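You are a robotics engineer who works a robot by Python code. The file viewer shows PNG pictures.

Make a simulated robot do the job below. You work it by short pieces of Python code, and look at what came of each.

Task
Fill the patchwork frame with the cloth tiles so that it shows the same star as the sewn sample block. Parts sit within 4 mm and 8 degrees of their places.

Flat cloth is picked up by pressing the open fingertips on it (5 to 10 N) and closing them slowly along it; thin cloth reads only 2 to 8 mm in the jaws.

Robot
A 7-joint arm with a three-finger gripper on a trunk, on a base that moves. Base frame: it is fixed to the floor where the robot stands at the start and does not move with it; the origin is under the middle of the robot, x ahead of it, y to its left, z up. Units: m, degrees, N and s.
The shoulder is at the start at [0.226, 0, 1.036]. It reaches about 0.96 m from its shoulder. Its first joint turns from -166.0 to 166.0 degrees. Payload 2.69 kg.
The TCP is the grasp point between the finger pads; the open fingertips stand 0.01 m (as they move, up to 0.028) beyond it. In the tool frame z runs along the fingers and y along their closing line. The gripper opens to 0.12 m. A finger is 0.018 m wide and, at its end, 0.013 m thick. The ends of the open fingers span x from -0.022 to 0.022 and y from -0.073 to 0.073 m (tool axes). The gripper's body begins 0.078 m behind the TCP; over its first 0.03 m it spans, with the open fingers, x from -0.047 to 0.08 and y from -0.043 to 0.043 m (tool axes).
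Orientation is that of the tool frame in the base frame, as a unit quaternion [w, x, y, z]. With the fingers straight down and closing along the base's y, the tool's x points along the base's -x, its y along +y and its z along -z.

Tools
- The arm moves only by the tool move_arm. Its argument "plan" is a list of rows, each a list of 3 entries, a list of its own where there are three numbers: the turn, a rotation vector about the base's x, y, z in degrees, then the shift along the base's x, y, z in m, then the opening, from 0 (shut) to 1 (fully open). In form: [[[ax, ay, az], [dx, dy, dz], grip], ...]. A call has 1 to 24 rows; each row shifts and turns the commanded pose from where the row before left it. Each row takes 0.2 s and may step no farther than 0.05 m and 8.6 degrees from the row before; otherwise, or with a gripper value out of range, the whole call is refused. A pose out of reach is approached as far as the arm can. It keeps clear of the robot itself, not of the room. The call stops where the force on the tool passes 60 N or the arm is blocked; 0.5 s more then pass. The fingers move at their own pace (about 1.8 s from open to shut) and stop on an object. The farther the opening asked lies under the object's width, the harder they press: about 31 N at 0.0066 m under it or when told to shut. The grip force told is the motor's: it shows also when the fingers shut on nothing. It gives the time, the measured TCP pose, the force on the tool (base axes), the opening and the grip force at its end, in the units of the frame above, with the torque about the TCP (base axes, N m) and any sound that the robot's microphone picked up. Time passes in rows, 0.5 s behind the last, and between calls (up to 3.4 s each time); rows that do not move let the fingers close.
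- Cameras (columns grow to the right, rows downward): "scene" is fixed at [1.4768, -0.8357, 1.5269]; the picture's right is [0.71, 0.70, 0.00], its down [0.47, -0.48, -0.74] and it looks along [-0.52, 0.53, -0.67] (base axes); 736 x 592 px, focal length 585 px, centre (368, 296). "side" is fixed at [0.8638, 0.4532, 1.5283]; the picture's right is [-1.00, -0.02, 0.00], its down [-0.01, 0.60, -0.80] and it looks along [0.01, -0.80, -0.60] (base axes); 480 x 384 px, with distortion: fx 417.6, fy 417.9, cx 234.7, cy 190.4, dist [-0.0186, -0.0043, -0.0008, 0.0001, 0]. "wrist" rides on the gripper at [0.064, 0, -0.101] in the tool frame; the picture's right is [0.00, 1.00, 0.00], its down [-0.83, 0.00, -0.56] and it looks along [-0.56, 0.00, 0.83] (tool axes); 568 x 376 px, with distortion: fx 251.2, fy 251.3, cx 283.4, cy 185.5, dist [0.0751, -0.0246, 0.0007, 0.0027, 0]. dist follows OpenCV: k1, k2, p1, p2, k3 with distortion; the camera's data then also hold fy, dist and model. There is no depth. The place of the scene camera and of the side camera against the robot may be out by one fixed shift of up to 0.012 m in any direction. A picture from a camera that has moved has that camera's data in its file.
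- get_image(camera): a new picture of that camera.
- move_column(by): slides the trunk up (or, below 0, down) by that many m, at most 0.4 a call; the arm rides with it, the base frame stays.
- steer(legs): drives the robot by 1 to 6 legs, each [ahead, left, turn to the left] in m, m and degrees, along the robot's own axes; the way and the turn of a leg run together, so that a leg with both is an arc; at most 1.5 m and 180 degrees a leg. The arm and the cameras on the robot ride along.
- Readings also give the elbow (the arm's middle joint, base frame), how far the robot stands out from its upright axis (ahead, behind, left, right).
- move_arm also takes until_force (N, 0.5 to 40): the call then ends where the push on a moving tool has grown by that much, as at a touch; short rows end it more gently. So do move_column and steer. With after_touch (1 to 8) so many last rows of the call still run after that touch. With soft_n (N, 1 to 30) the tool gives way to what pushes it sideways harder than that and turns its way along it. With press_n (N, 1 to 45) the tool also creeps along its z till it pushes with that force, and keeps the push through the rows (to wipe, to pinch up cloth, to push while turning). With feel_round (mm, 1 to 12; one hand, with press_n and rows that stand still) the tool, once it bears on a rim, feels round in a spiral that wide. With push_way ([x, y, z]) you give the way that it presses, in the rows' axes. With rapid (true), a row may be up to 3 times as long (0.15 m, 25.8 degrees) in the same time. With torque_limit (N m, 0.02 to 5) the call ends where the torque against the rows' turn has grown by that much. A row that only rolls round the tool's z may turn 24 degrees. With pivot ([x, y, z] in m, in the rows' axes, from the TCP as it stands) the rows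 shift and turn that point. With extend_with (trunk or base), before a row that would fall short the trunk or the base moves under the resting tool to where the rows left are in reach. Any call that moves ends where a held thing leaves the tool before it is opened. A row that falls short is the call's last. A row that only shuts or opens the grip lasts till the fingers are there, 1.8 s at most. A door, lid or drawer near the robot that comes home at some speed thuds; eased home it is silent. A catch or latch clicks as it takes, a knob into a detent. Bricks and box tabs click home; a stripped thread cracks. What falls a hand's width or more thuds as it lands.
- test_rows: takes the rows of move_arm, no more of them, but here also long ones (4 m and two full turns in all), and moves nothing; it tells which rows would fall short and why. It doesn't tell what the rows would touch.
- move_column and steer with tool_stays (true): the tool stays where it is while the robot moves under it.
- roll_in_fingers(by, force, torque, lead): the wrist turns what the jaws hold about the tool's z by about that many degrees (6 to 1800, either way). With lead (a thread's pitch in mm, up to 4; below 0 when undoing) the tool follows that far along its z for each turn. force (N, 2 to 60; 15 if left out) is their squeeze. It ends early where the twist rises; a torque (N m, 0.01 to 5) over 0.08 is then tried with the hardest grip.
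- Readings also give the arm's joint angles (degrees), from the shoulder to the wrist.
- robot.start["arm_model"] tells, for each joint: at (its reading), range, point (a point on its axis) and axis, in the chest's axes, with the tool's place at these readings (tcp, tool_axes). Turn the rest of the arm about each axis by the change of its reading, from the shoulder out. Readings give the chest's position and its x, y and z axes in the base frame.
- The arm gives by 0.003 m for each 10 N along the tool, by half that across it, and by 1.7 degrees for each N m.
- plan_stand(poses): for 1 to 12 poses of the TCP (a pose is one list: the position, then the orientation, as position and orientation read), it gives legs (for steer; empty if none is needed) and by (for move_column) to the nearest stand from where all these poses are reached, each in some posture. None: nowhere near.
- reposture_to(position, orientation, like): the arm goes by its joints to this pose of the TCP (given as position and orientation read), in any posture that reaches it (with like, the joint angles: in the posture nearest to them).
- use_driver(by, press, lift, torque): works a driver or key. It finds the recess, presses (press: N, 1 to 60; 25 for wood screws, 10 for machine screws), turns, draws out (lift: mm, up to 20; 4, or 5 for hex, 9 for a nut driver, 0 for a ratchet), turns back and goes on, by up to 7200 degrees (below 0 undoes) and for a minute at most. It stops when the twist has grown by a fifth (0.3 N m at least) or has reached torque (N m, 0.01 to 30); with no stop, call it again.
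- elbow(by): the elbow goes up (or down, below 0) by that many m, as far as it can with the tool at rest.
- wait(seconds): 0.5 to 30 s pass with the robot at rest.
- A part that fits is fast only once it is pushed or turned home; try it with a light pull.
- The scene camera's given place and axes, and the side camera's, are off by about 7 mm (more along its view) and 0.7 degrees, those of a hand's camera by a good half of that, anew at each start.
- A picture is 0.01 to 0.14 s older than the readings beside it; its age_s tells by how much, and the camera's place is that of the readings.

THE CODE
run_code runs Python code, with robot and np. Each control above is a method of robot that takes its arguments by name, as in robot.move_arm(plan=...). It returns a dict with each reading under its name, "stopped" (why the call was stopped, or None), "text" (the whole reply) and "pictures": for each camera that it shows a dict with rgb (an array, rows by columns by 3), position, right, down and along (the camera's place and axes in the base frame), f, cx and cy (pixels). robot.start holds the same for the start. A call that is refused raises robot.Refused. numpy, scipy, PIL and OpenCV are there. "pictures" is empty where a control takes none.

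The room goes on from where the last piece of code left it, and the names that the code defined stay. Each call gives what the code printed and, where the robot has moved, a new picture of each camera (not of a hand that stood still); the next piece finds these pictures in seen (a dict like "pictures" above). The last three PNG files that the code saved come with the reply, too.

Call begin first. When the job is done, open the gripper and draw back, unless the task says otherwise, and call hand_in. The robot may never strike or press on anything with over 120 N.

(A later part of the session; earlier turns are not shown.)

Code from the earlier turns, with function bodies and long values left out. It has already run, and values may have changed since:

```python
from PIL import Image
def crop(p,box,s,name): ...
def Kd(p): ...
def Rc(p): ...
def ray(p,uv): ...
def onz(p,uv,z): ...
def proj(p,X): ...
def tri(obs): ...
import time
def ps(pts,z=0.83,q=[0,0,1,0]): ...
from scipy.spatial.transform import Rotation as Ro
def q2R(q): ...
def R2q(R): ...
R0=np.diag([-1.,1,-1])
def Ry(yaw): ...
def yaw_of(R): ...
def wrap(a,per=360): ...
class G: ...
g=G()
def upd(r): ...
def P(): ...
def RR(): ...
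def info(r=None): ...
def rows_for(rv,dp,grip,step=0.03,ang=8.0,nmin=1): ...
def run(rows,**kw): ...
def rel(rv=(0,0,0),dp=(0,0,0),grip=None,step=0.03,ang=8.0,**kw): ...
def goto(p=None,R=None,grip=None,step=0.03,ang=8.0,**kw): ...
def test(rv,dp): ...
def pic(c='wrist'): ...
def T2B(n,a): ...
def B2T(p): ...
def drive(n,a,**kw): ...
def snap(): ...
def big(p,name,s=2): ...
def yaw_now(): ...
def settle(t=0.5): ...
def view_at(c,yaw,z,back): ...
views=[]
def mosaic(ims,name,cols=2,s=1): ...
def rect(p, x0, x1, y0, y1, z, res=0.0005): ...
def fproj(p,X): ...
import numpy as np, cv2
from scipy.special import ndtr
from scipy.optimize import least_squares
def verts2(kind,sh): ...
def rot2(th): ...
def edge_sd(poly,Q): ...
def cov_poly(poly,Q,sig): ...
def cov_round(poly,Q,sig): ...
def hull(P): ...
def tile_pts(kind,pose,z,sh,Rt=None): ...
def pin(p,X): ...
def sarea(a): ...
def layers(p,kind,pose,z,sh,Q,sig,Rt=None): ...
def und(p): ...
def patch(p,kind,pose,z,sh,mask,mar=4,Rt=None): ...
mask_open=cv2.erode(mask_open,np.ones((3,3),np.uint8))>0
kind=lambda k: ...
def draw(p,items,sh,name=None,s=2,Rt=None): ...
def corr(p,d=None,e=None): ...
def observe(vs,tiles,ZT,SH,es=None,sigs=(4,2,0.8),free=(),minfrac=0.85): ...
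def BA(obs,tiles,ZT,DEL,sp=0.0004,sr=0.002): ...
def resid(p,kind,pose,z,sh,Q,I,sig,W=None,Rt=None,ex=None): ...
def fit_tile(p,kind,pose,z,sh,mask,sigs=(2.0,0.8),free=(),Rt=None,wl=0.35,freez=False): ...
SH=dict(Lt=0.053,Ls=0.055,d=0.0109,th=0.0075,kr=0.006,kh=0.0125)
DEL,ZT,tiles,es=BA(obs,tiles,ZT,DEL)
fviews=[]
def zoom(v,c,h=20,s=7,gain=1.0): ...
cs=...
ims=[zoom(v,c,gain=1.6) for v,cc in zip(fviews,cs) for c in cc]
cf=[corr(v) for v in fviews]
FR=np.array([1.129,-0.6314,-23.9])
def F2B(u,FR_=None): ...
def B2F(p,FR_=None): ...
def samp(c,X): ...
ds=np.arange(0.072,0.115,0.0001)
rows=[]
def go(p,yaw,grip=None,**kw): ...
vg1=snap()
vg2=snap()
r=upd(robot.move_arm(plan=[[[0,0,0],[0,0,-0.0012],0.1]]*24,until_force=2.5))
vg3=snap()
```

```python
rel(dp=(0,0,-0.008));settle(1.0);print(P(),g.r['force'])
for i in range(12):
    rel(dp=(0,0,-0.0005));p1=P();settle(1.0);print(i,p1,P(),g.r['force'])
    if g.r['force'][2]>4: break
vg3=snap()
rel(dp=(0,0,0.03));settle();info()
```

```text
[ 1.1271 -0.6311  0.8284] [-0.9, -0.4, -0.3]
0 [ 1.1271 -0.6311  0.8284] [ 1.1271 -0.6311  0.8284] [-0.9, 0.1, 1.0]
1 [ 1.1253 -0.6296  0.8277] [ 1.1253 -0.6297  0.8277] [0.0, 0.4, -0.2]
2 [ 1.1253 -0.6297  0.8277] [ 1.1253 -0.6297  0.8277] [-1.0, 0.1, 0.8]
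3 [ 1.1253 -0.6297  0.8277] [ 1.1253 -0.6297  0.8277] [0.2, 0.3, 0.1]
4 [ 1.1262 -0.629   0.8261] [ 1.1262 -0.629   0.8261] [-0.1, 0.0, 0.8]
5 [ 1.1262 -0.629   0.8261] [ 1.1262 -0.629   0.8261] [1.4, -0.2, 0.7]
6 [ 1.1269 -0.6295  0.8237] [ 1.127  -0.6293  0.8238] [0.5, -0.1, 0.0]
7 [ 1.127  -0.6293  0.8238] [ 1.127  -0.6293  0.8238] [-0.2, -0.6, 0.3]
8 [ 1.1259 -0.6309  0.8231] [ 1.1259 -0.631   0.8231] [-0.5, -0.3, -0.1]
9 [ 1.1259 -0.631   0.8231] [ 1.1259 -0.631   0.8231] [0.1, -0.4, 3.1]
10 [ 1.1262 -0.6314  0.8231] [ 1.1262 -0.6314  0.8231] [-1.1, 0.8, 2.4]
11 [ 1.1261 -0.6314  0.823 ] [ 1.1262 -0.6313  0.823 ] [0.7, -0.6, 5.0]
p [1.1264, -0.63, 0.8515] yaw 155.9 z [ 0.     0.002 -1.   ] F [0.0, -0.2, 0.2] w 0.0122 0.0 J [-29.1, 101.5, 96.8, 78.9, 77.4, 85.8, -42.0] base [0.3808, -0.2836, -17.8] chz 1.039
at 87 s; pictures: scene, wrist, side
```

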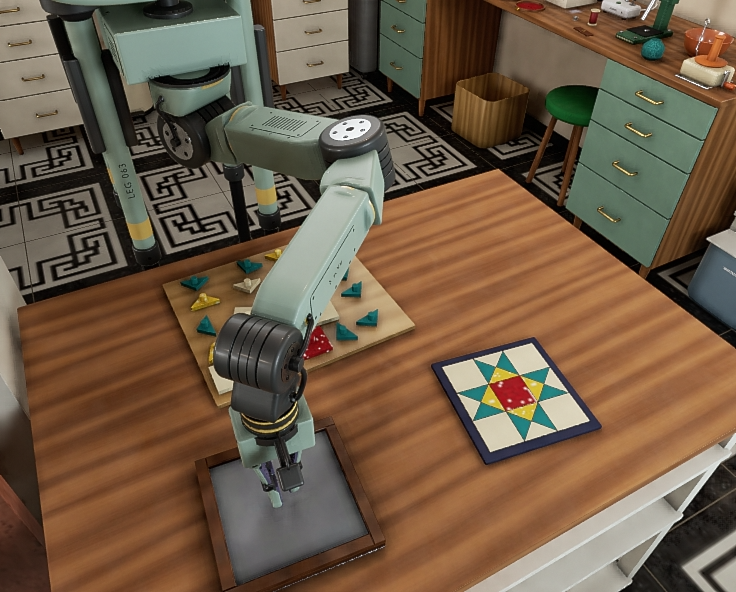

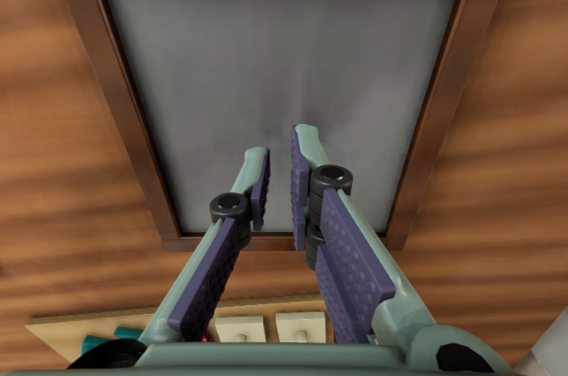

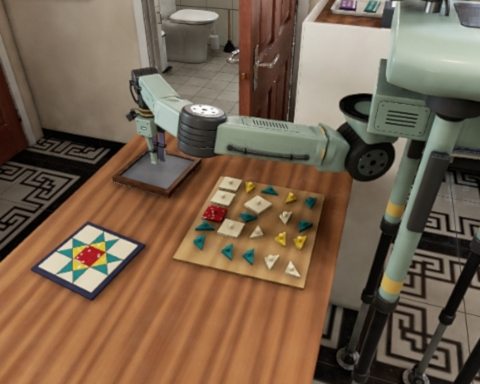

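```python
src3=r'''
FS=dict(hi=0.0846,ho=0.1006,zf=0.7946,zc=0.7998,zw=0.8012,ch=0.0016)
def gmask(polys,er=3):
    m=np.ones((376,568),np.uint8)
    for poly in polys: cv2.fillPoly(m,[np.array(poly,np.int32)],0)
    return cv2.erode(m,np.ones((er,er),np.uint8))>0
def lookup(mask,uv):
    u=np.round(uv[:,0]).astype(int);v=np.round(uv[:,1]).astype(int)
    ok=(u>=2)&(u<566)&(v>=2)&(v<374)
    out=np.zeros(len(u),bool);out[ok]=mask[v[ok],u[ok]];return out
def profile(c,imf,mask,p0,nrm,tg,ds,hl,z,nt=12):
    ts=np.linspace(-hl,hl,nt)
    U=p0+ds[None,:,None]*nrm+ts[:,None,None]*tg
    X=np.c_[U.reshape(-1,2),np.full(U.size//2,z)]
    uv=fproj(c,X);ok=lookup(mask,uv).reshape(nt,len(ds)).all(1)
    if ok.sum()<nt*0.6: return None
    uv=uv.astype(np.float32)
    I=cv2.remap(imf,uv[None,:,0],uv[None,:,1],cv2.INTER_CUBIC)[0].reshape(nt,len(ds),3)[ok]
    tm=ts[ok].mean();pc=p0+tm*tg
    a=fproj(c,np.array([np.r_[pc,z],np.r_[pc+1e-3*nrm,z],np.r_[pc+1e-3*tg,z]]))
    t=a[2]-a[0];t/=np.linalg.norm(t);d=a[1]-a[0];pxmm=abs(d[0]*t[1]-d[1]*t[0])
    return I,pc,pxmm
def shiftfit(ds,I,brk,sig,extra,rng):
    ss=np.arange(-rng,rng+1e-9,0.0001);cost=[]
    x=(ds-ds.mean())/0.005
    for s in ss:
        S=[np.ones(len(ds))]+[ndtr((ds-b-s)/sig) for b in brk]+[np.zeros(len(ds))]
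        Ls=[S[i]-S[i+1] for i in range(len(S)-1)]
        A=Ls+[Ls[0]*x,Ls[-1]*x]
        if extra: A.append(Ls[0]*x*x)
        A=np.stack(A,1);co=np.linalg.solve(A.T@A+1e-3*np.eye(A.shape[1]),A.T@I)
        cost.append(np.mean((A@co-I)**2))
    cost=np.array(cost);j=cost.argmin()
    if j<1 or j>len(ss)-2: return None
    den=cost[j-1]-2*cost[j]+cost[j+1]
    s=ss[j]+0.0001*0.5*(cost[j-1]-cost[j+1])/max(den,1e-9)
    far=np.abs(ss-ss[j])>0.0008
    q=(cost[far].min()+0.3)/(cost[j]+0.3)
    return s,q
def frame_obs(c,mask,inner_ok=lambda e,t:True,rng=0.0025):
    imf=c['rgb'].astype(np.float32);obs=[];f=FS
    for e in range(4):
        nrm=rot2(FR[2]+90*e)@[1,0];tg=rot2(FR[2]+90*e)@[0,1]
        cam=(c['position'][:2]-FR[:2])@nrm;H=c['position'][2]-f['zw']
        for t in np.arange(-0.088,0.089,0.016):
            p0=FR[:2]+t*tg
            sl=(f['ho']-cam)/H
            if sl>0.03:
                ds=np.arange(f['ho']-0.006,f['ho']+0.006,0.0002)
                pr=profile(c,imf,mask,p0,nrm,tg,ds,0.007,f['zw'])
                if pr is not None:
                    I,pc,pm=pr;o=shiftfit(ds,I.mean(0),[f['ho']],0.7e-3/pm,False,rng)
                    if o and o[1]>1.5: obs.append(dict(t='o',e=e,X=np.r_[pc+f['ho']*nrm,f['zw']],n=nrm,uv=pin(c,np.r_[pc+(f['ho']+o[0])*nrm,f['zw']][None])[0],sd=0.4/pm*1e-3,q=o[1]))
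            if abs(t)<0.075 and inner_ok(e,t):
                sl=(f['hi']-cam)/H
                b=[f['hi']-sl*(f['zw']-f['zf']),f['hi']-sl*(f['zw']-f['zc']),f['hi']+f['ch']]
                if b[1]-b[0]<0.0003: b=b[1:]
                ds=np.arange(b[0]-0.0045,b[-1]+0.0045,0.0002)
                pr=profile(c,imf,mask,p0,nrm,tg,ds,0.007,f['zw'])
                if pr is not None:
                    I,pc,pm=pr;o=shiftfit(ds,I.mean(0),b,0.7e-3/pm,True,rng)
                    if o and o[1]>1.3: obs.append(dict(t='i',e=e,X=np.r_[pc+f['hi']*nrm,f['zc']],n=nrm,uv=pin(c,np.r_[pc+(b[-2]+o[0])*nrm,f['zw']][None])[0],sd=0.4/pm*1e-3,q=o[1]))
    return obs
def backp(c,uv,z):
    v=np.c_[uv/c['f'],np.ones(len(uv))]@Rc(c);return c['position']+v*((z-c['position'][2])/v[:,2])[:,None]
def eres(c,obs):
    X=np.array([o['X'] for o in obs]);W=backp(c,np.array([o['uv'] for o in obs]),X[:,2])
    return np.sum((W-X)[:,:2]*np.array([o['n'] for o in obs]),1)
PRI=np.array([0.003,0.003,0.001,0.003,0.003,0.005])
def solve_cam(v,obs,e0):
    sd=np.array([o['sd'] for o in obs])
    f=lambda e:np.r_[eres(corr(v,None,e),obs)/sd,e/PRI]
    o=least_squares(f,e0,x_scale=1e-3,loss='cauchy',f_scale=1.5)
    return o.x,np.sqrt(np.diag(np.linalg.inv(o.jac.T@o.jac+1e-3*np.diag(1/PRI**2))))
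def loc_frame(v,mask,**kw):
    e=np.zeros(6)
    for rng in (0.0035,0.0015):
        obs=frame_obs(corr(v,None,e),mask,rng=rng,**kw);e,sd=solve_cam(v,obs,e)
    return e,sd,obs
'''
open('vis.py','a').write(src3);exec(src3)
mask_n=gmask([[(0,376),(0,362),(66,362),(80,345),(118,336),(137,338),(206,226),(208,200),(216,192),(229,190),(243,158),(244,148),(256,145),(272,147),(271,190),(263,232),(253,232),(251,246),(238,252),(204,341),(333,341),(316,272),(304,262),(304,252),(293,252),(289,190),(290,126),(300,122),(319,124),(321,140),(331,163),(348,166),(355,178),(352,196),(433,322),(460,326),(490,345),(498,362),(568,362),(568,376)]])
np.set_printoptions(suppress=True,linewidth=160)
allo=[]
for v,m in [(x,mask_open) for x in fviews]+[(x,mask_n) for x in (vg1,vg2,vg3)]:
    t0=time.time();e,sd,ob=loc_frame(v,m);r=eres(corr(v,None,e),ob)*1e3
    ti=np.array([o['t']=='i' for o in ob])
    print((e[:3]*1e3).round(2),np.degrees(e[3:]).round(2),'sd',(sd[:3]*1e3).round(2),'n',ti.sum(),(~ti).sum(),'res in %.2f %.2f out %.2f %.2f'%(np.median(r[ti]),np.std(r[ti]),np.median(r[~ti]),np.std(r[~ti])),round(time.time()-t0,1))
    allo.append((v,ob,e))
```

```text
[ 0.81  1.22 -0.  ] [ 0.   -0.05 -0.19] sd [0.23 0.25 0.12] n 38 24 res in 0.03 0.13 out -0.09 0.25 1.5
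[-0.31 -1.19  0.6 ] [ 0.18 -0.   -0.28] sd [0.27 0.36 0.16] n 35 26 res in 0.16 0.14 out -0.20 0.25 1.5
[-0.75 -0.46 -0.02] [-0.05 -0.03 -0.08] sd [0.43 0.34 0.15] n 30 21 res in 0.04 0.13 out -0.09 0.27 1.1
[ 0.83 -0.54 -0.77] [ 0.09  0.03 -0.14] sd [0.28 0.24 0.13] n 38 24 res in 0.04 0.13 out -0.05 0.30 1.7
[ 0.46 -0.52  0.65] [-0.   -0.2  -0.14] sd [0.56 0.41 0.13] n 21 18 res in -0.06 0.07 out 0.08 0.31 0.9
[-0.23 -1.61  0.52] [ 0.57 -0.4  -0.3 ] sd [0.57 0.5  0.1 ] n 19 17 res in 0.04 0.08 out -0.04 0.34 1.0
[ 0.19 -1.59  0.23] [ 0.25 -0.08 -0.12] sd [0.32 0.36 0.09] n 20 16 res in 0.13 0.12 out -0.19 0.32 1.1
at 87 s; pictures: none, as the robot has not moved
```

```python
FR=np.array([1.1289,-0.6307,-23.72]);FS['hi']=0.08465;FS['ho']=0.1005
# nominal camera mount in the tool frame
Rtc=np.array([[0,1,0],[-0.8316,0,-0.5554],[-0.5554,0,0.8316]]).T   # columns: camera axes in the tool frame
ptc=np.mean([Rtc@Rc(v)@(np.array(v['position'])-v['tcp']) for v in views+fviews],0);print(ptc)
def tool_of(v,e=None):
    R=Rc(v).T@Rtc.T;p=np.array(v['position'])-R@ptc
    if e is not None:
        E=Ro.from_rotvec(e[3:]).as_matrix();p=v['tcp']+E@(p-v['tcp'])+e[:3];R=E@R
    return p,R
def tipnow(mask=mask_n):
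    v=snap();e,sd,ob=loc_frame(v,mask);p,R=tool_of(v,e)
    return p+R@[0,0,0.032],R,v
rel(dp=(0,0,-0.015));settle()
a,R,v=tipnow();print(a,R[:,2],yaw_of(R))
for d in [(1,0,0),(1,0,0),(-1,0,0),(0,0.5,0),(0,0.5,0),(0,-2,0),(0,0,-5),(0,0,5),(3,3,0),(-4,-2,0)]:
    rel(dp=np.array(d)*1e-3);settle();b,R,v=tipnow();print(d,((b-a)*1e3).round(2),R[:2,2].round(4),round(yaw_of(R),2));a=b
```

```text
[ 0.06441651  0.00010502 -0.10157663]
[ 1.12706081 -0.63052748  0.80550008] [ 0.00071601  0.0030423  -1.00002692] 156.11427658923924
(1, 0, 0) [ 1.49 -0.17 -1.07] [0.0007 0.0049] 156.14
(1, 0, 0) [1.34 0.19 0.08] [-0.0002  0.0005] 156.13
(-1, 0, 0) [-1.15 -0.12  0.07] [-0.0006  0.0024] 156.13
(0, 0.5, 0) [-0.15 -0.02 -0.15] [0.0003 0.004 ] 156.14
(0, 0.5, 0) [0.56 0.96 0.08] [-0.0004 -0.0002] 156.13
(0, -2, 0) [ 0.13 -2.5   0.06] [0.001  0.0038] 156.11
(0, 0, -5) [-0.44  0.63 -4.99] [0.0011 0.0036] 156.11
(0, 0, 5) [ 0.11 -0.04  4.78] [0.0012 0.0034] 156.16
(3, 3, 0) [2.83 2.84 0.04] [0.001  0.0012] 156.14
(-4, -2, 0) [-3.04 -2.22  0.42] [0.0013 0.0064] 156.17
at 99 s; pictures: scene, wrist, side
```

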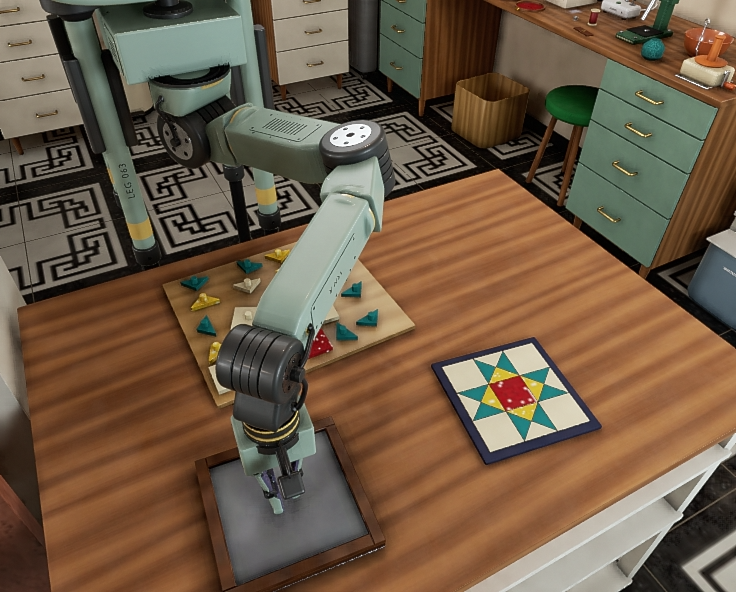

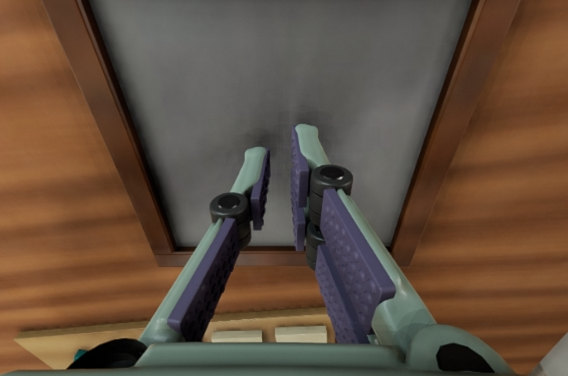

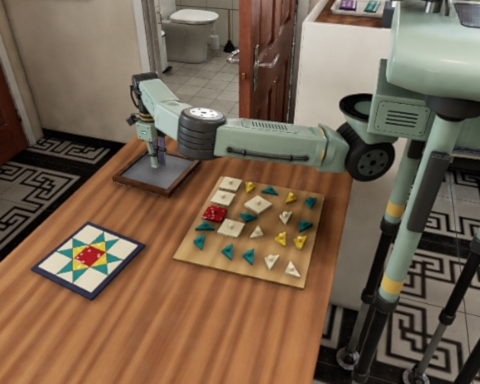

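```python
g.est=P()
_run0=run
def run(rows,**kw):
    for i in range(0,len(rows),24):
        ch=rows[i:i+24];p0=P()
        r=upd(robot.move_arm(plan=ch,**kw));d=np.sum([x[1] for x in ch],0)
        if r.get('stopped'): g.est=P();break
        g.est=g.est+d
        if np.linalg.norm(P()-p0)>0.0005:
            gain=0.25 if np.linalg.norm(d)<0.02 else 0.5
            if np.linalg.norm(P()-g.est)>0.005: print('note: off by',((P()-g.est)*1e3).round(1));gain=1.0
            g.est=g.est+gain*(P()-g.est)
    return r
def go(p,yaw,grip=None,**kw):
    dy=yaw-yaw_now()
    r=rel((0,0,dy),np.array(p,float)-g.est,grip,**kw);g.yu=yaw;yaw_now()
    if r.get('stopped'): raise RuntimeError('stopped')
    return r
def setgrip(x):
    g.grip=x;return upd(robot.move_arm(plan=[[[0,0,0],[0,0,0],float(x)]]))
TIP=0.029;ZSAFE=0.875
g.knob=np.array([0.0,0.0007])   # knob's place in the tool frame
def look_tile(k):
    settle();v=snap();c=corr(v)
    o=fit_tile(c,kind(k),tiles[k],ZT,SH,mask_open,sigs=(3,1.5,0.8))
    return v,c,o
def hover(k,yaw):
    if g.est[2]<ZSAFE-0.005: rel(dp=(0,0,ZSAFE-g.est[2]))
    go(np.r_[tiles[k][:2],ZSAFE],yaw,grip=1.0)
    go(np.r_[tiles[k][:2],0.852],yaw)
    if g.r['width']<0.118: setgrip(1.0)
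    v,c,o=look_tile(k)
    p,R=tool_of(v);kn=p+R@np.r_[g.knob,0.031]
    d=o['pose'][:2]-kn[:2];dy=wrap(o['pose'][2]+90-yaw_of(R),90 if kind(k)=='s' else 360)
    print(k,'fit-map',((o['pose']-tiles[k])*[1e3,1e3,1]).round(1),'rms %.1f frac %.2f'%(o['rms'],o['frac']),'move',(d*1e3).round(1),round(dy,1))
    g.hv=draw(c,[(kind(k),o['pose'],ZT)],SH)
    return d,dy
def lower(d,dy,clear=0.002,op=0.2):
    rel((0,0,dy),np.r_[d,0],grip=g.grip);setgrip(op);yaw_now()
    dz=ZT+TIP+clear-g.est[2]
    r=rel(dp=(0,0,dz),step=0.004,until_force=5)
    return r
d,dy=hover('S4',161.3);info();Image.fromarray(g.hv).save('a.png')
r=lower(d,dy);info();print(g.est)
big(snap(),'b.png')
```

```text
S4 fit-map [ 1.5 -0.  -0.1] rms 3.8 frac 1.01 move [ 2.3 -1.1] -0.7
p [0.8967, -0.5514, 0.8517] yaw 161.7 z [ 0.001  0.006 -1.   ] F [0.2, 0.4, 0.5] w 0.12 0.1 J [-50.4, 105.0, 88.3, 130.8, 77.5, 81.8, -78.9] base [0.3808, -0.2836, -17.8] chz 1.0381
p [0.9012, -0.5532, 0.8301] yaw 160.9 z [-0.001  0.006 -1.   ] F [-0.3, 0.0, -0.3] w 0.0241 0.0 J [-49.4, 103.6, 91.6, 130.2, 80.6, 80.3, -78.2] base [0.3808, -0.2836, -17.8] chz 1.0381
[ 0.90037122 -0.55317383  0.82971058]
at 107 s; pictures: scene, wrist, side, a.png, b.png
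```

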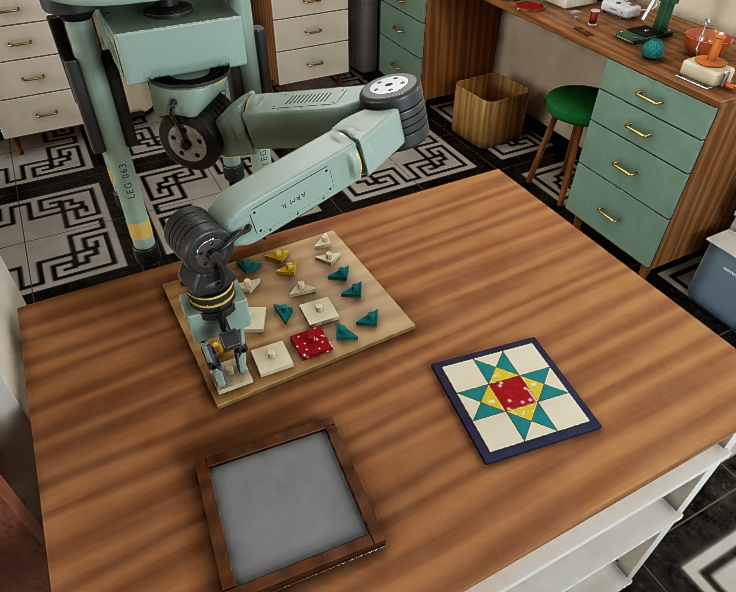

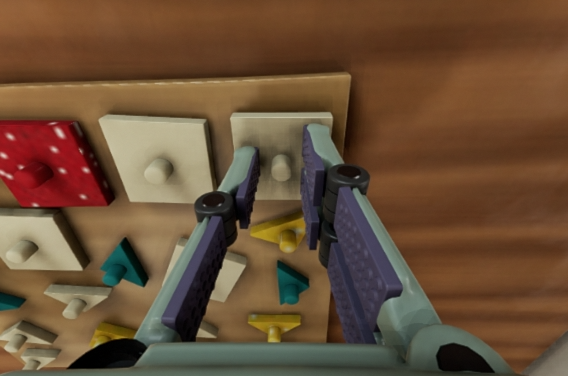

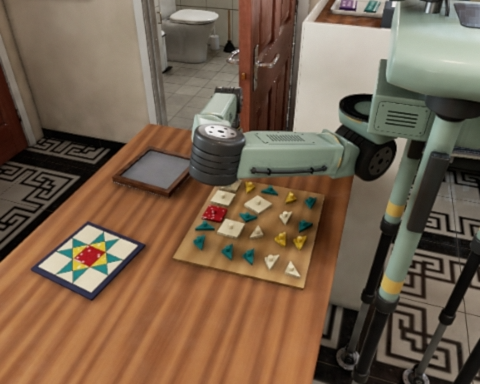

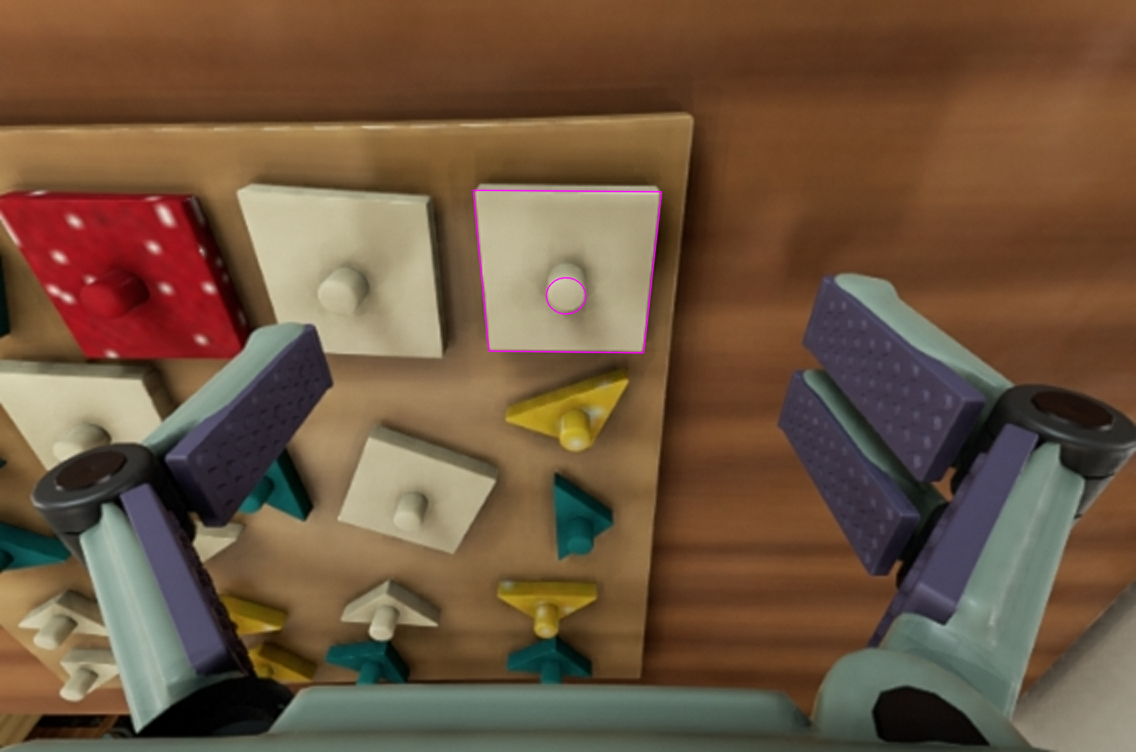

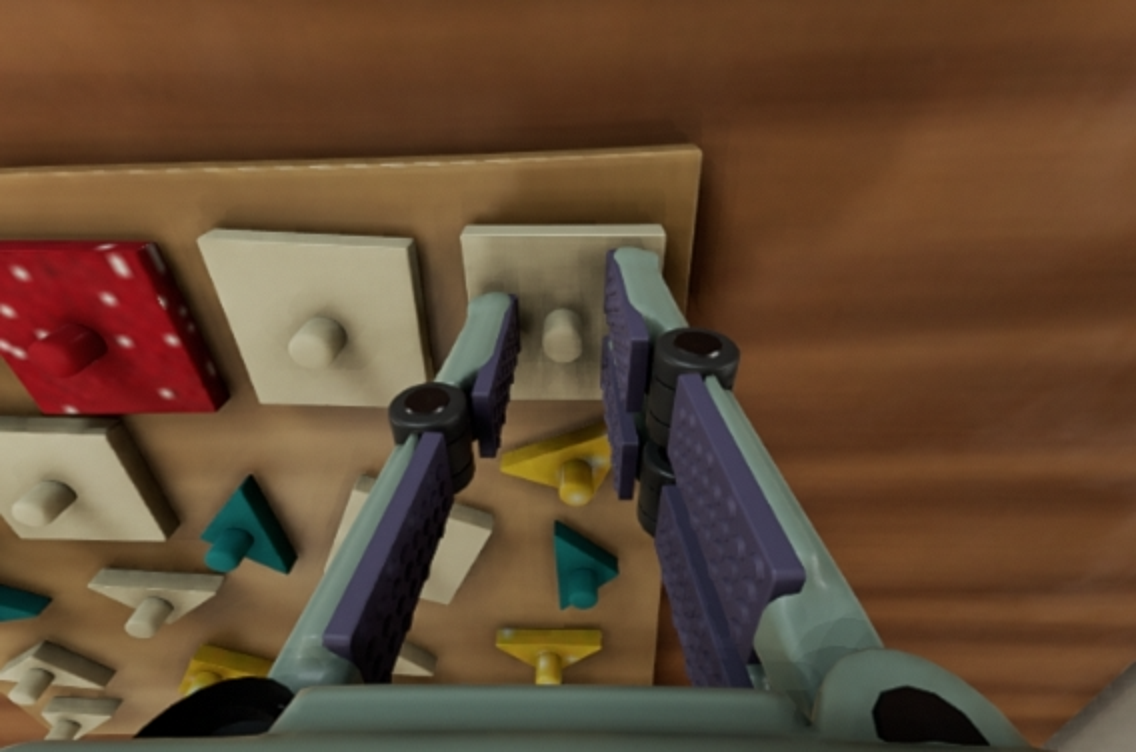

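```python
tot=0
for i in range(8):
    rel(dp=(0,0,-0.0006));tot+=0.0006;settle(1.0);print(i,g.est.round(4),g.r['force'])
    if g.r['force'][2]>2.2: break
up=0.002+g.r['force'][2]*0.0003
rel(dp=(0,0,up));print('net',up-tot,g.est)
vpre=snap()
setgrip(0.13);setgrip(0.055);settle();info();vclosed=snap()
rel(dp=(0,0,0.015),step=0.005);settle();info();vheld=snap()
mosaic([zoom(x,(283,160),70,4,1.3) for x in (vpre,vclosed,vheld)],'a.png',cols=3)
```

```text
0 [ 0.9004 -0.5535  0.8288] [0.0, 0.3, -1.0]
1 [ 0.9004 -0.5535  0.8282] [-0.2, 0.2, 0.5]
2 [ 0.9007 -0.5534  0.8279] [1.1, 0.0, 1.0]
3 [ 0.9007 -0.5534  0.8273] [0.1, -0.6, 0.7]
4 [ 0.9007 -0.5534  0.8267] [0.5, 0.7, 2.1]
5 [ 0.9007 -0.5534  0.8261] [-0.6, 0.1, 2.9]
net -0.0007299999999999993 [ 0.90113317 -0.5533124   0.8292304 ]
p [0.9026, -0.553, 0.83] yaw 160.9 z [ 0.001  0.004 -1.   ] F [-0.4, 0.6, 0.7] w 0.0115 16.7 J [-49.6, 103.6, 91.7, 130.3, 80.6, 80.2, -78.1] base [0.3808, -0.2836, -17.8] chz 1.0381
p [0.9027, -0.5536, 0.8438] yaw 160.9 z [ 0.001  0.006 -1.   ] F [-0.8, 0.6, 0.6] w 0.0115 16.2 J [-49.9, 104.6, 89.7, 130.0, 78.6, 81.2, -77.7] base [0.3808, -0.2836, -17.8] chz 1.0381
at 120 s; pictures: scene, wrist, side, a.png
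```

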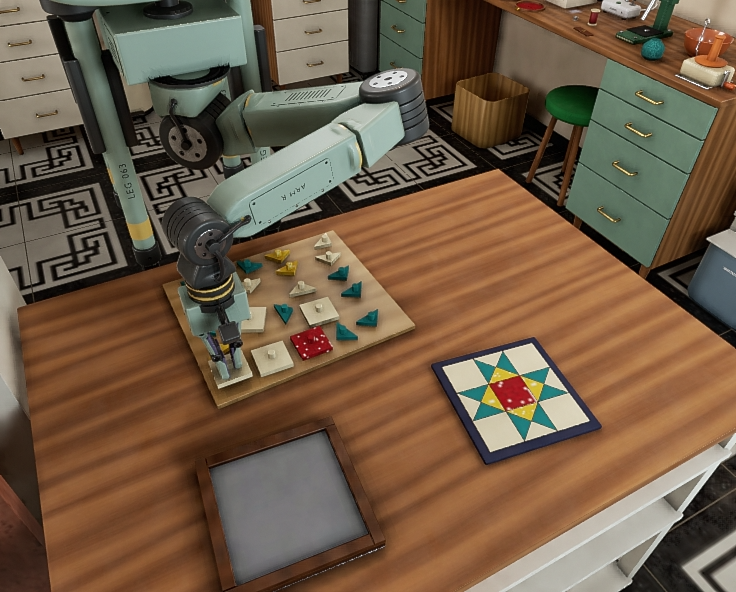

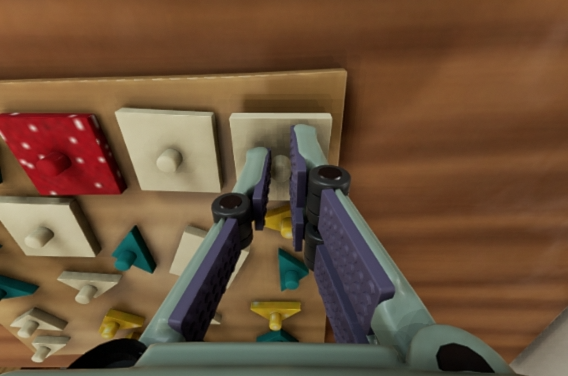

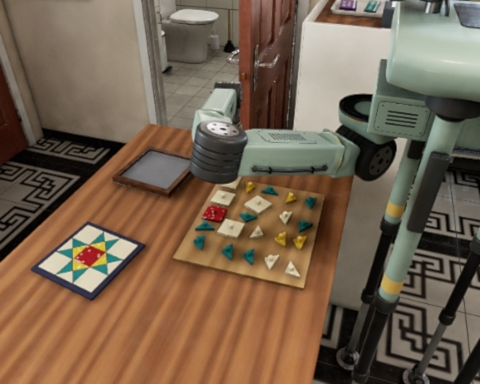

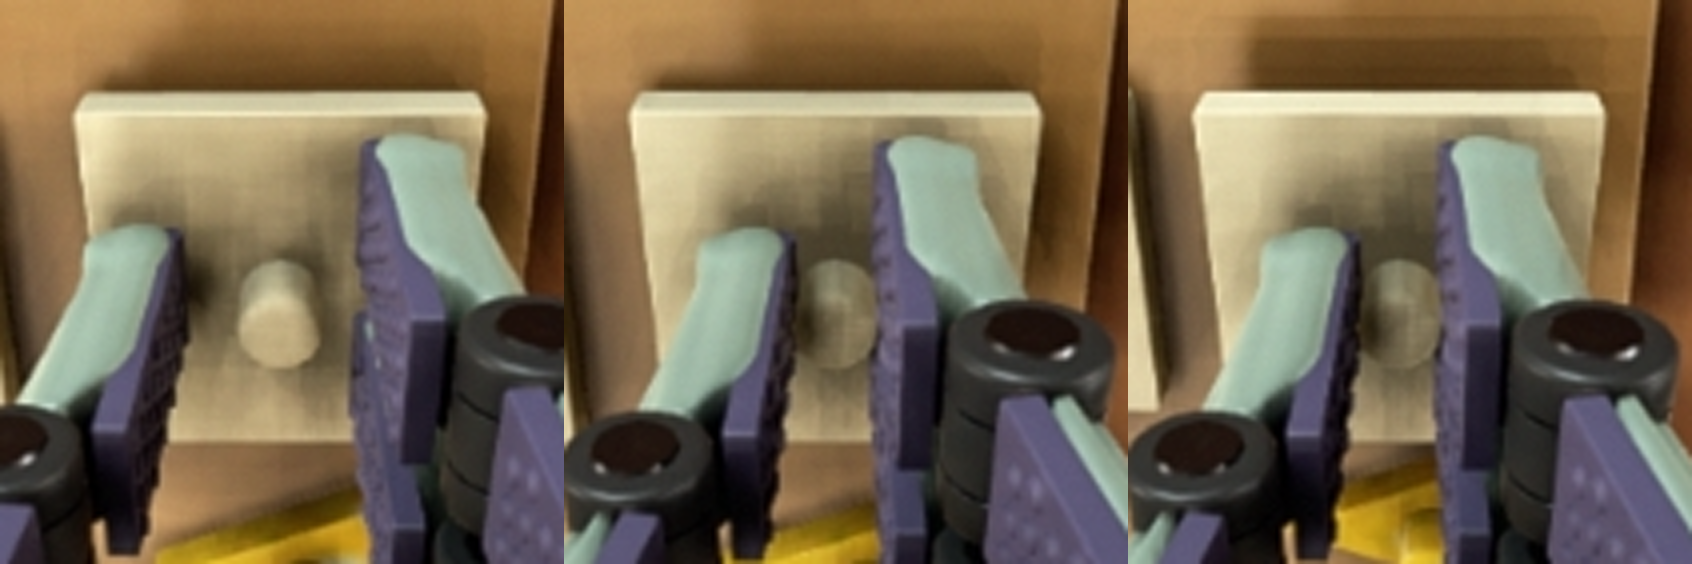

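```python
mask_h=gmask([[(0,376),(0,362),(66,362),(80,345),(118,336),(137,338),(207,226),(209,200),(217,193),(231,190),(244,158),(245,149),(257,146),(272,148),(271,190),(263,232),(253,232),(251,246),(238,252),(204,341),(333,341),(316,272),(304,262),(304,252),(292,252),(288,190),(289,126),(299,123),(317,125),(319,140),(330,163),(347,166),(354,178),(351,196),(433,322),(460,326),(490,345),(498,362),(568,362),(568,376)]],er=3)
u_,_,vt_=np.linalg.svd(Rtc);Rtc=u_@vt_
def handcam(v):
    q=dict(v);q['position']=R0@ptc;q['right'],q['down'],q['along']=(R0@Rtc).T;q['tcp']=np.zeros(3)
    return corr(q)
def inhand(v,kd,freez=False,z=-0.031,start=None):
    hc=handcam(v)
    o=fit_tile(hc,kd,start if start is not None else [0,0.0005,-90],z,SH,mask_h,sigs=(1.5,0.8),freez=freez)
    g.ih=draw(hc,[(kd,o['pose'],o['z'])],SH,s=4)[4*95:4*235,4*213:4*353]
    return o
for v in (vclosed,vheld):
    for fz in (False,True):
        o=inhand(v,'s',fz);print((o['pose']*[1e3,1e3,1]).round(2),round(o['z']*1e3,2),round(o['rms'],1),round(o['frac'],2))
Image.fromarray(g.ih).save('a.png')
rel(dp=(0,0,ZSAFE-g.est[2]))
tg=F2B([0.0563,-0.0563])
go(np.r_[F2B([0.053,-0.053]),ZSAFE],156.3);go(np.r_[F2B([0.053,-0.053]),0.845],156.3);settle();info()
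v=snap();big(v,'b.png')
for fz in (False,True):
    o=inhand(v,'s',fz);print((o['pose']*[1e3,1e3,1]).round(2),round(o['z']*1e3,2),round(o['rms'],1),round(o['frac'],2))
```

```text
[  0.54  -0.07 -90.22] -31.0 5.3 0.48
[  0.66  -0.08 -90.23] -31.38 5.3 0.48
[  0.39  -0.04 -90.31] -31.0 6.1 0.48
[  0.57  -0.11 -90.41] -31.5 6.0 0.48
p [1.156, -0.7012, 0.8443] yaw 156.2 z [ 0.004 -0.001 -1.   ] F [0.3, -1.3, 0.5] w 0.0115 16.4 J [-15.3, 98.2, 96.9, 59.5, 79.6, 88.1, -37.3] base [0.3808, -0.2836, -17.8] chz 1.0381
[  0.48  -0.04 -90.19] -31.0 4.8 0.48
[  0.56  -0.07 -90.34] -31.27 4.8 0.48
at 124 s; pictures: scene, wrist, side, a.png, b.png
```

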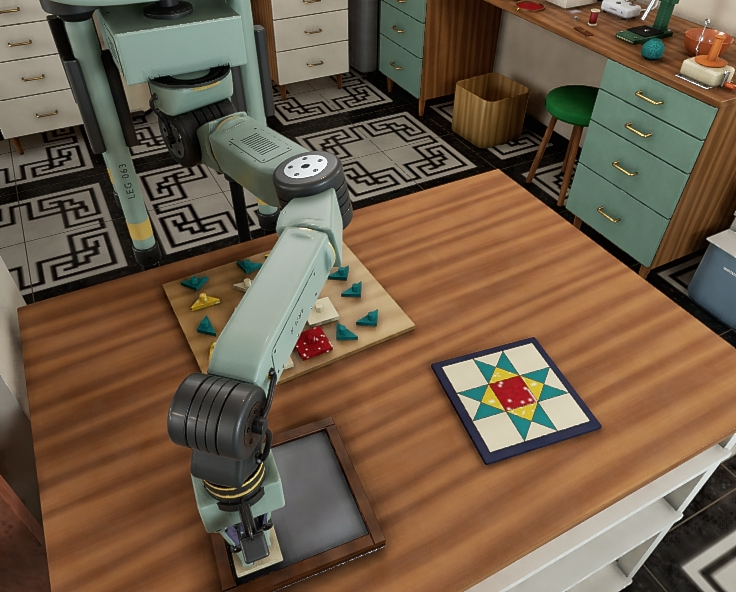

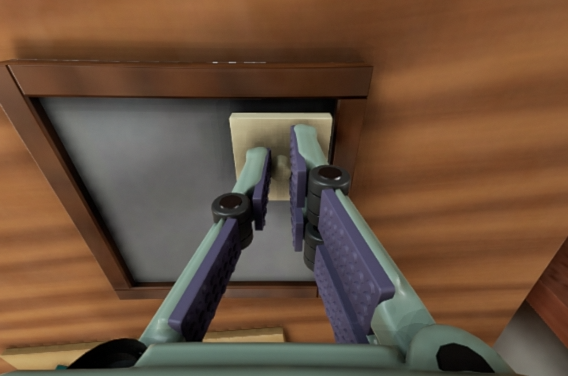

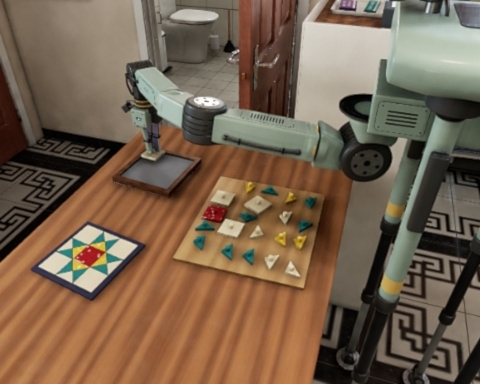

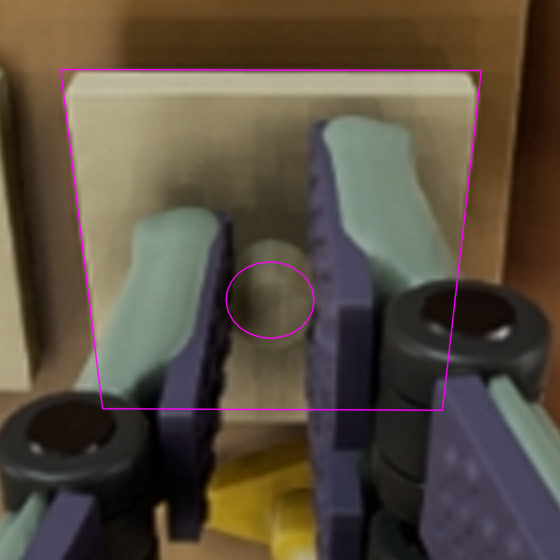

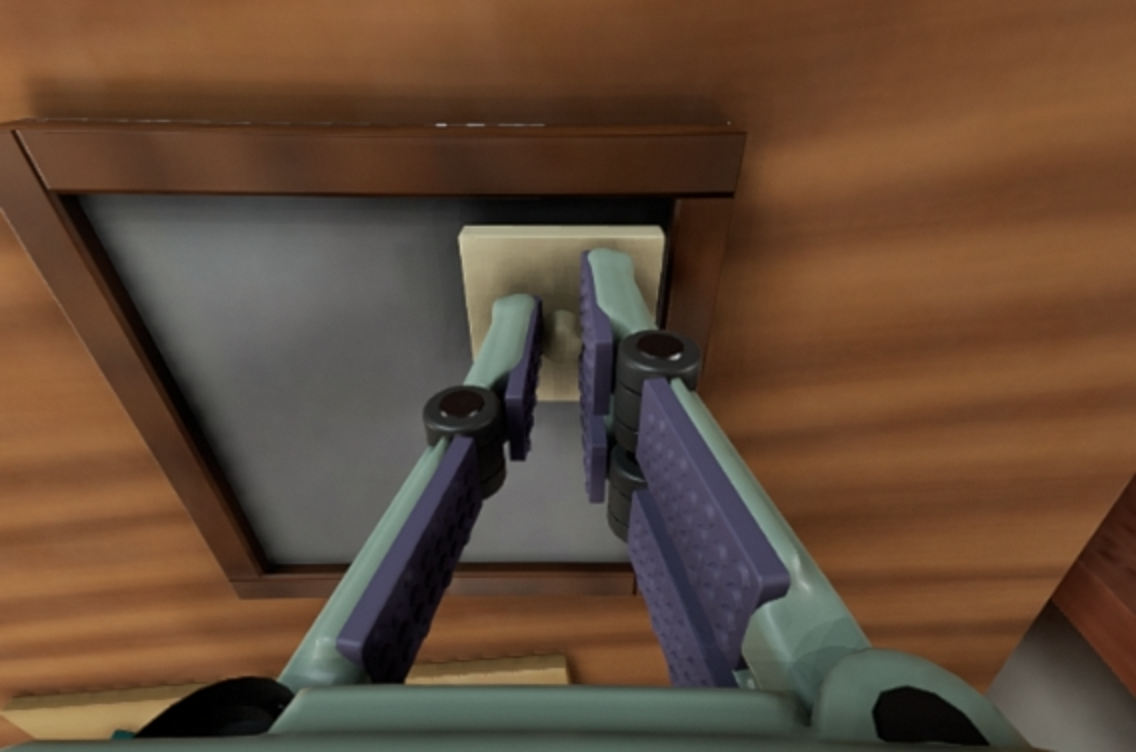

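```python
src4=r'''
def search_tile(p,kd,pose,z,sh,mask,xs,ys=(0,),ths=(0,),wl=0.6,sig=1.0,mar=8):
    pose=np.array(pose,float)
    Q,I,frac=patch(p,kd,pose,z,sh,mask,mar=mar)
    bg=layers(p,kd,pose,z,sh,Q,0.5)[0];b=np.median(I[bg>0.9],0);b/=np.linalg.norm(b)
    I=I-(1-wl)*np.outer(I@b,b)
    X,n=tile_pts(kd,pose,z,sh);kb=pin(p,X[2*n:2*n+24]);rr=np.linalg.norm(kb-kb.mean(0),axis=1).mean()
    ex=np.exp(-(np.linalg.norm(Q-kb.mean(0),axis=1)/(2*rr))**2)
    out=[]
    for x in xs:
        for y in ys:
            for t in ths:
                q=pose+[x,y,t];r=resid(p,kd,q,z,sh,Q,I,sig,ex=ex)
                out.append((np.mean(np.log1p(np.sum(r*r,1)/20**2)),q))
    out.sort(key=lambda a:a[0]);return out
'''
open('vis.py','a').write(src4);exec(src4)
def inhand(v,kd,freez=False,z=-0.031,start=None,mask=None,wide=True):
    hc=handcam(v);mask=mask_h if mask is None else mask
    st=np.array(start if start is not None else [0,0.0,-90],float)
    if wide: st=search_tile(hc,kd,st,z,SH,mask,np.arange(-5,5.1,0.7)*1e-3,np.array([-1.2,0,1.2])*1e-3)[0][1]
    o=fit_tile(hc,kd,st,z,SH,mask,sigs=(0.9,0.7),freez=freez,wl=0.6)
    g.ih=draw(hc,[(kd,o['pose'],o['z'])],SH,s=4)[4*95:4*235,4*213:4*353]
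    return o
ims=[]
for x in (vclosed,vheld,v):
    for fz in (False,True):
        o=inhand(x,'s',fz);print((o['pose']*[1e3,1e3,1]).round(2),round(o['z']*1e3,2),round(o['rms'],1),round(o['frac'],2))
    ims.append(g.ih)
mosaic(ims,'a.png',cols=3)
```

```text
[  3.11  -0.09 -90.42] -31.0 6.5 0.44
[  3.22  -0.12 -90.44] -31.36 6.5 0.44
[  3.12  -0.07 -90.52] -31.0 6.7 0.44
[  3.22  -0.12 -90.53] -31.31 6.7 0.44
[  2.98  -0.07 -90.42] -31.0 6.3 0.44
[  3.04  -0.09 -90.44] -31.2 6.3 0.44
at 124 s; pictures: a.png
```

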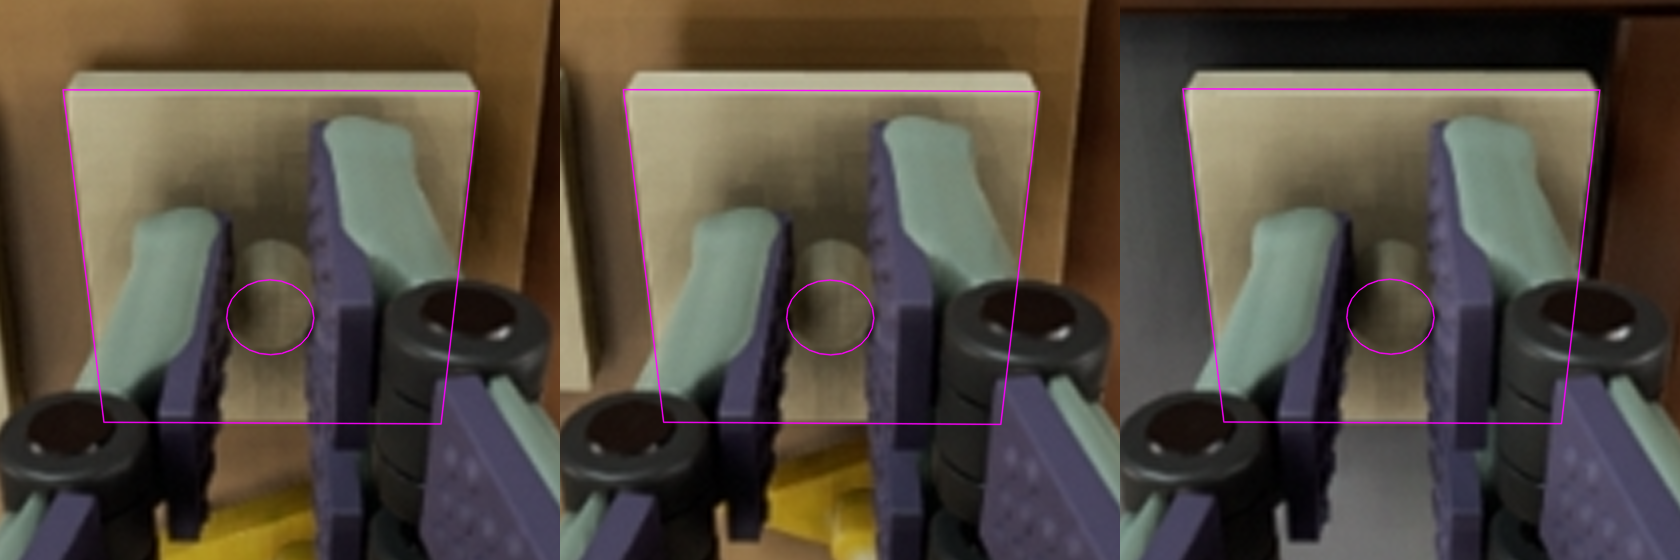

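```python
SH['kh']=0.0115;SH['th']=0.0078
ZP=FS['zf']+SH['th']
placed={}   # name -> pose in the base frame
def sil(c,kd,pose,z,knob_only=False,body_only=False):
    X,n=tile_pts(kd,pose,z,SH);U=fproj(c,X);m=np.zeros((376,568),np.uint8)
    parts=[] if knob_only else [U[:2*n]]
    if not body_only: parts.append(U[2*n:])
    for part in parts: cv2.fillConvexPoly(m,np.round(hull(np.clip(part,-2000,2000))).astype(np.int32),1)
    return m
def dil(m,k): return cv2.dilate(m,np.ones((k,k),np.uint8))>0
def locate(v,base_mask,held=None):
    m=base_mask.copy()
    if held is not None: m&=~dil(sil(handcam(v),held['kd'],held['pose'],held['z']),5)
    e=np.zeros(6)
    for rng in (0.0035,0.0015):
        c=corr(v,None,e);mm=m.copy()
        for k,t in placed.items(): mm&=~dil(sil(c,kind(k),t,ZP),3)
        obs=frame_obs(c,mm,rng=rng);e,sd=solve_cam(v,obs,e)
    r=eres(corr(v,None,e),obs)
    return e,sd,obs,r
def measure(verbose=True):
    settle();v=snap();h=g.held
    o=inhand(v,h['kd'],z=h['z'],start=h['pose'],wide=False)
    dh=(o['pose']-h['pose'])*[1e3,1e3,1]
    e,sd,obs,r=locate(v,mask_h,h);p,R=tool_of(v,e)
    X=p+R@R0@np.r_[h['pose'][:2],h['z']];th=yaw_of(R)+h['pose'][2]
    g.m=dict(v=v,e=e,X=X,th=th,R=R,obs=obs,dh=dh)
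    if verbose: print(' tile at',(B2F(X)*1e3).round(2),'th %.1f'%wrap(th-FR[2]),'h %.1f'%((X[2]-ZP)*1e3),'| e',(e[:3]*1e3).round(1),np.degrees(e[3:]).round(2),'n',len(obs),'res %.2f'%(np.median(abs(r))*1e3),'| inhand d',dh.round(1),'F',g.r['force'])
    return X,th
def toward(tgt,thF,h,X,th,guard=None,step=0.004):
    per=90 if g.held['kd']=='s' else 360
    dy=wrap(thF+FR[2]-th,per);dp=np.r_[F2B(tgt)-X[:2],0 if h is None else ZP+h-X[2]]
    kw={} if guard is None else dict(until_force=guard)
    r=rel((0,0,dy),dp,step=step,**kw);yaw_now();return r
def overlay(name='a.png',extra=(),s=3):
    v=g.m['v'];c=corr(v,None,g.m['e'])
    im=draw(c,[(kind(k),t,ZP) for k,t in placed.items()]+list(extra),SH,s=s)
    for hh,zz in ((FS['hi'],FS['zc']),(FS['ho'],FS['zw'])):
        q=np.array([[1,1],[-1,1],[-1,-1],[1,-1],[1,1]])*hh
        pts=np.vstack([np.linspace(q[i],q[i+1],20) for i in range(4)])
        U=(fproj(c,np.c_[F2B(pts),np.full(len(pts),zz)])+0.5)*s-0.5
        for u in U: cv2.circle(im,(int(round(u[0])),int(round(u[1]))),1,(0,255,0),-1)
    im=im[20*s:300*s,90*s:480*s]
    if name: Image.fromarray(im).save(name)
    return im
o=inhand(v,'s',True);g.held=dict(k='S4',kd='s',pose=o['pose'],z=-0.0312)
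tgt=np.array([0.0565,-0.0565]);ent=np.array([-0.002,0.002])
X,th=measure();toward(tgt+ent,0,0.0098,X,th)
X,th=measure();toward(tgt+ent,0,0.001,X,th,guard=4,step=0.002)
X,th=measure();overlay()
```

```text
tile at [ 51.32 -52.81] th 89.6 h 11.3 | e [-0.1 -0.3 -0.2] [-0.02 -0.05 -0.08] n 40 res 0.10 | inhand d [-0. -0. -0.] F [0.1, -0.9, 0.1]
 tile at [ 54.07 -54.64] th 89.5 h 9.4 | e [ 0.6 -0.8  0.2] [ 0.08 -0.15 -0.15] n 34 res 0.08 | inhand d [-0.  0. -0.] F [0.3, -0.4, -0.6]
 tile at [ 55.25 -54.35] th 90.1 h 2.3 | e [0.6 0.5 0.2] [-0.04 -0.04 -0.04] n 39 res 0.08 | inhand d [ 0.1 -0.1 -0.3] F [0.4, -0.4, -0.1]
at 128 s; pictures: scene, wrist, side, a.png
```

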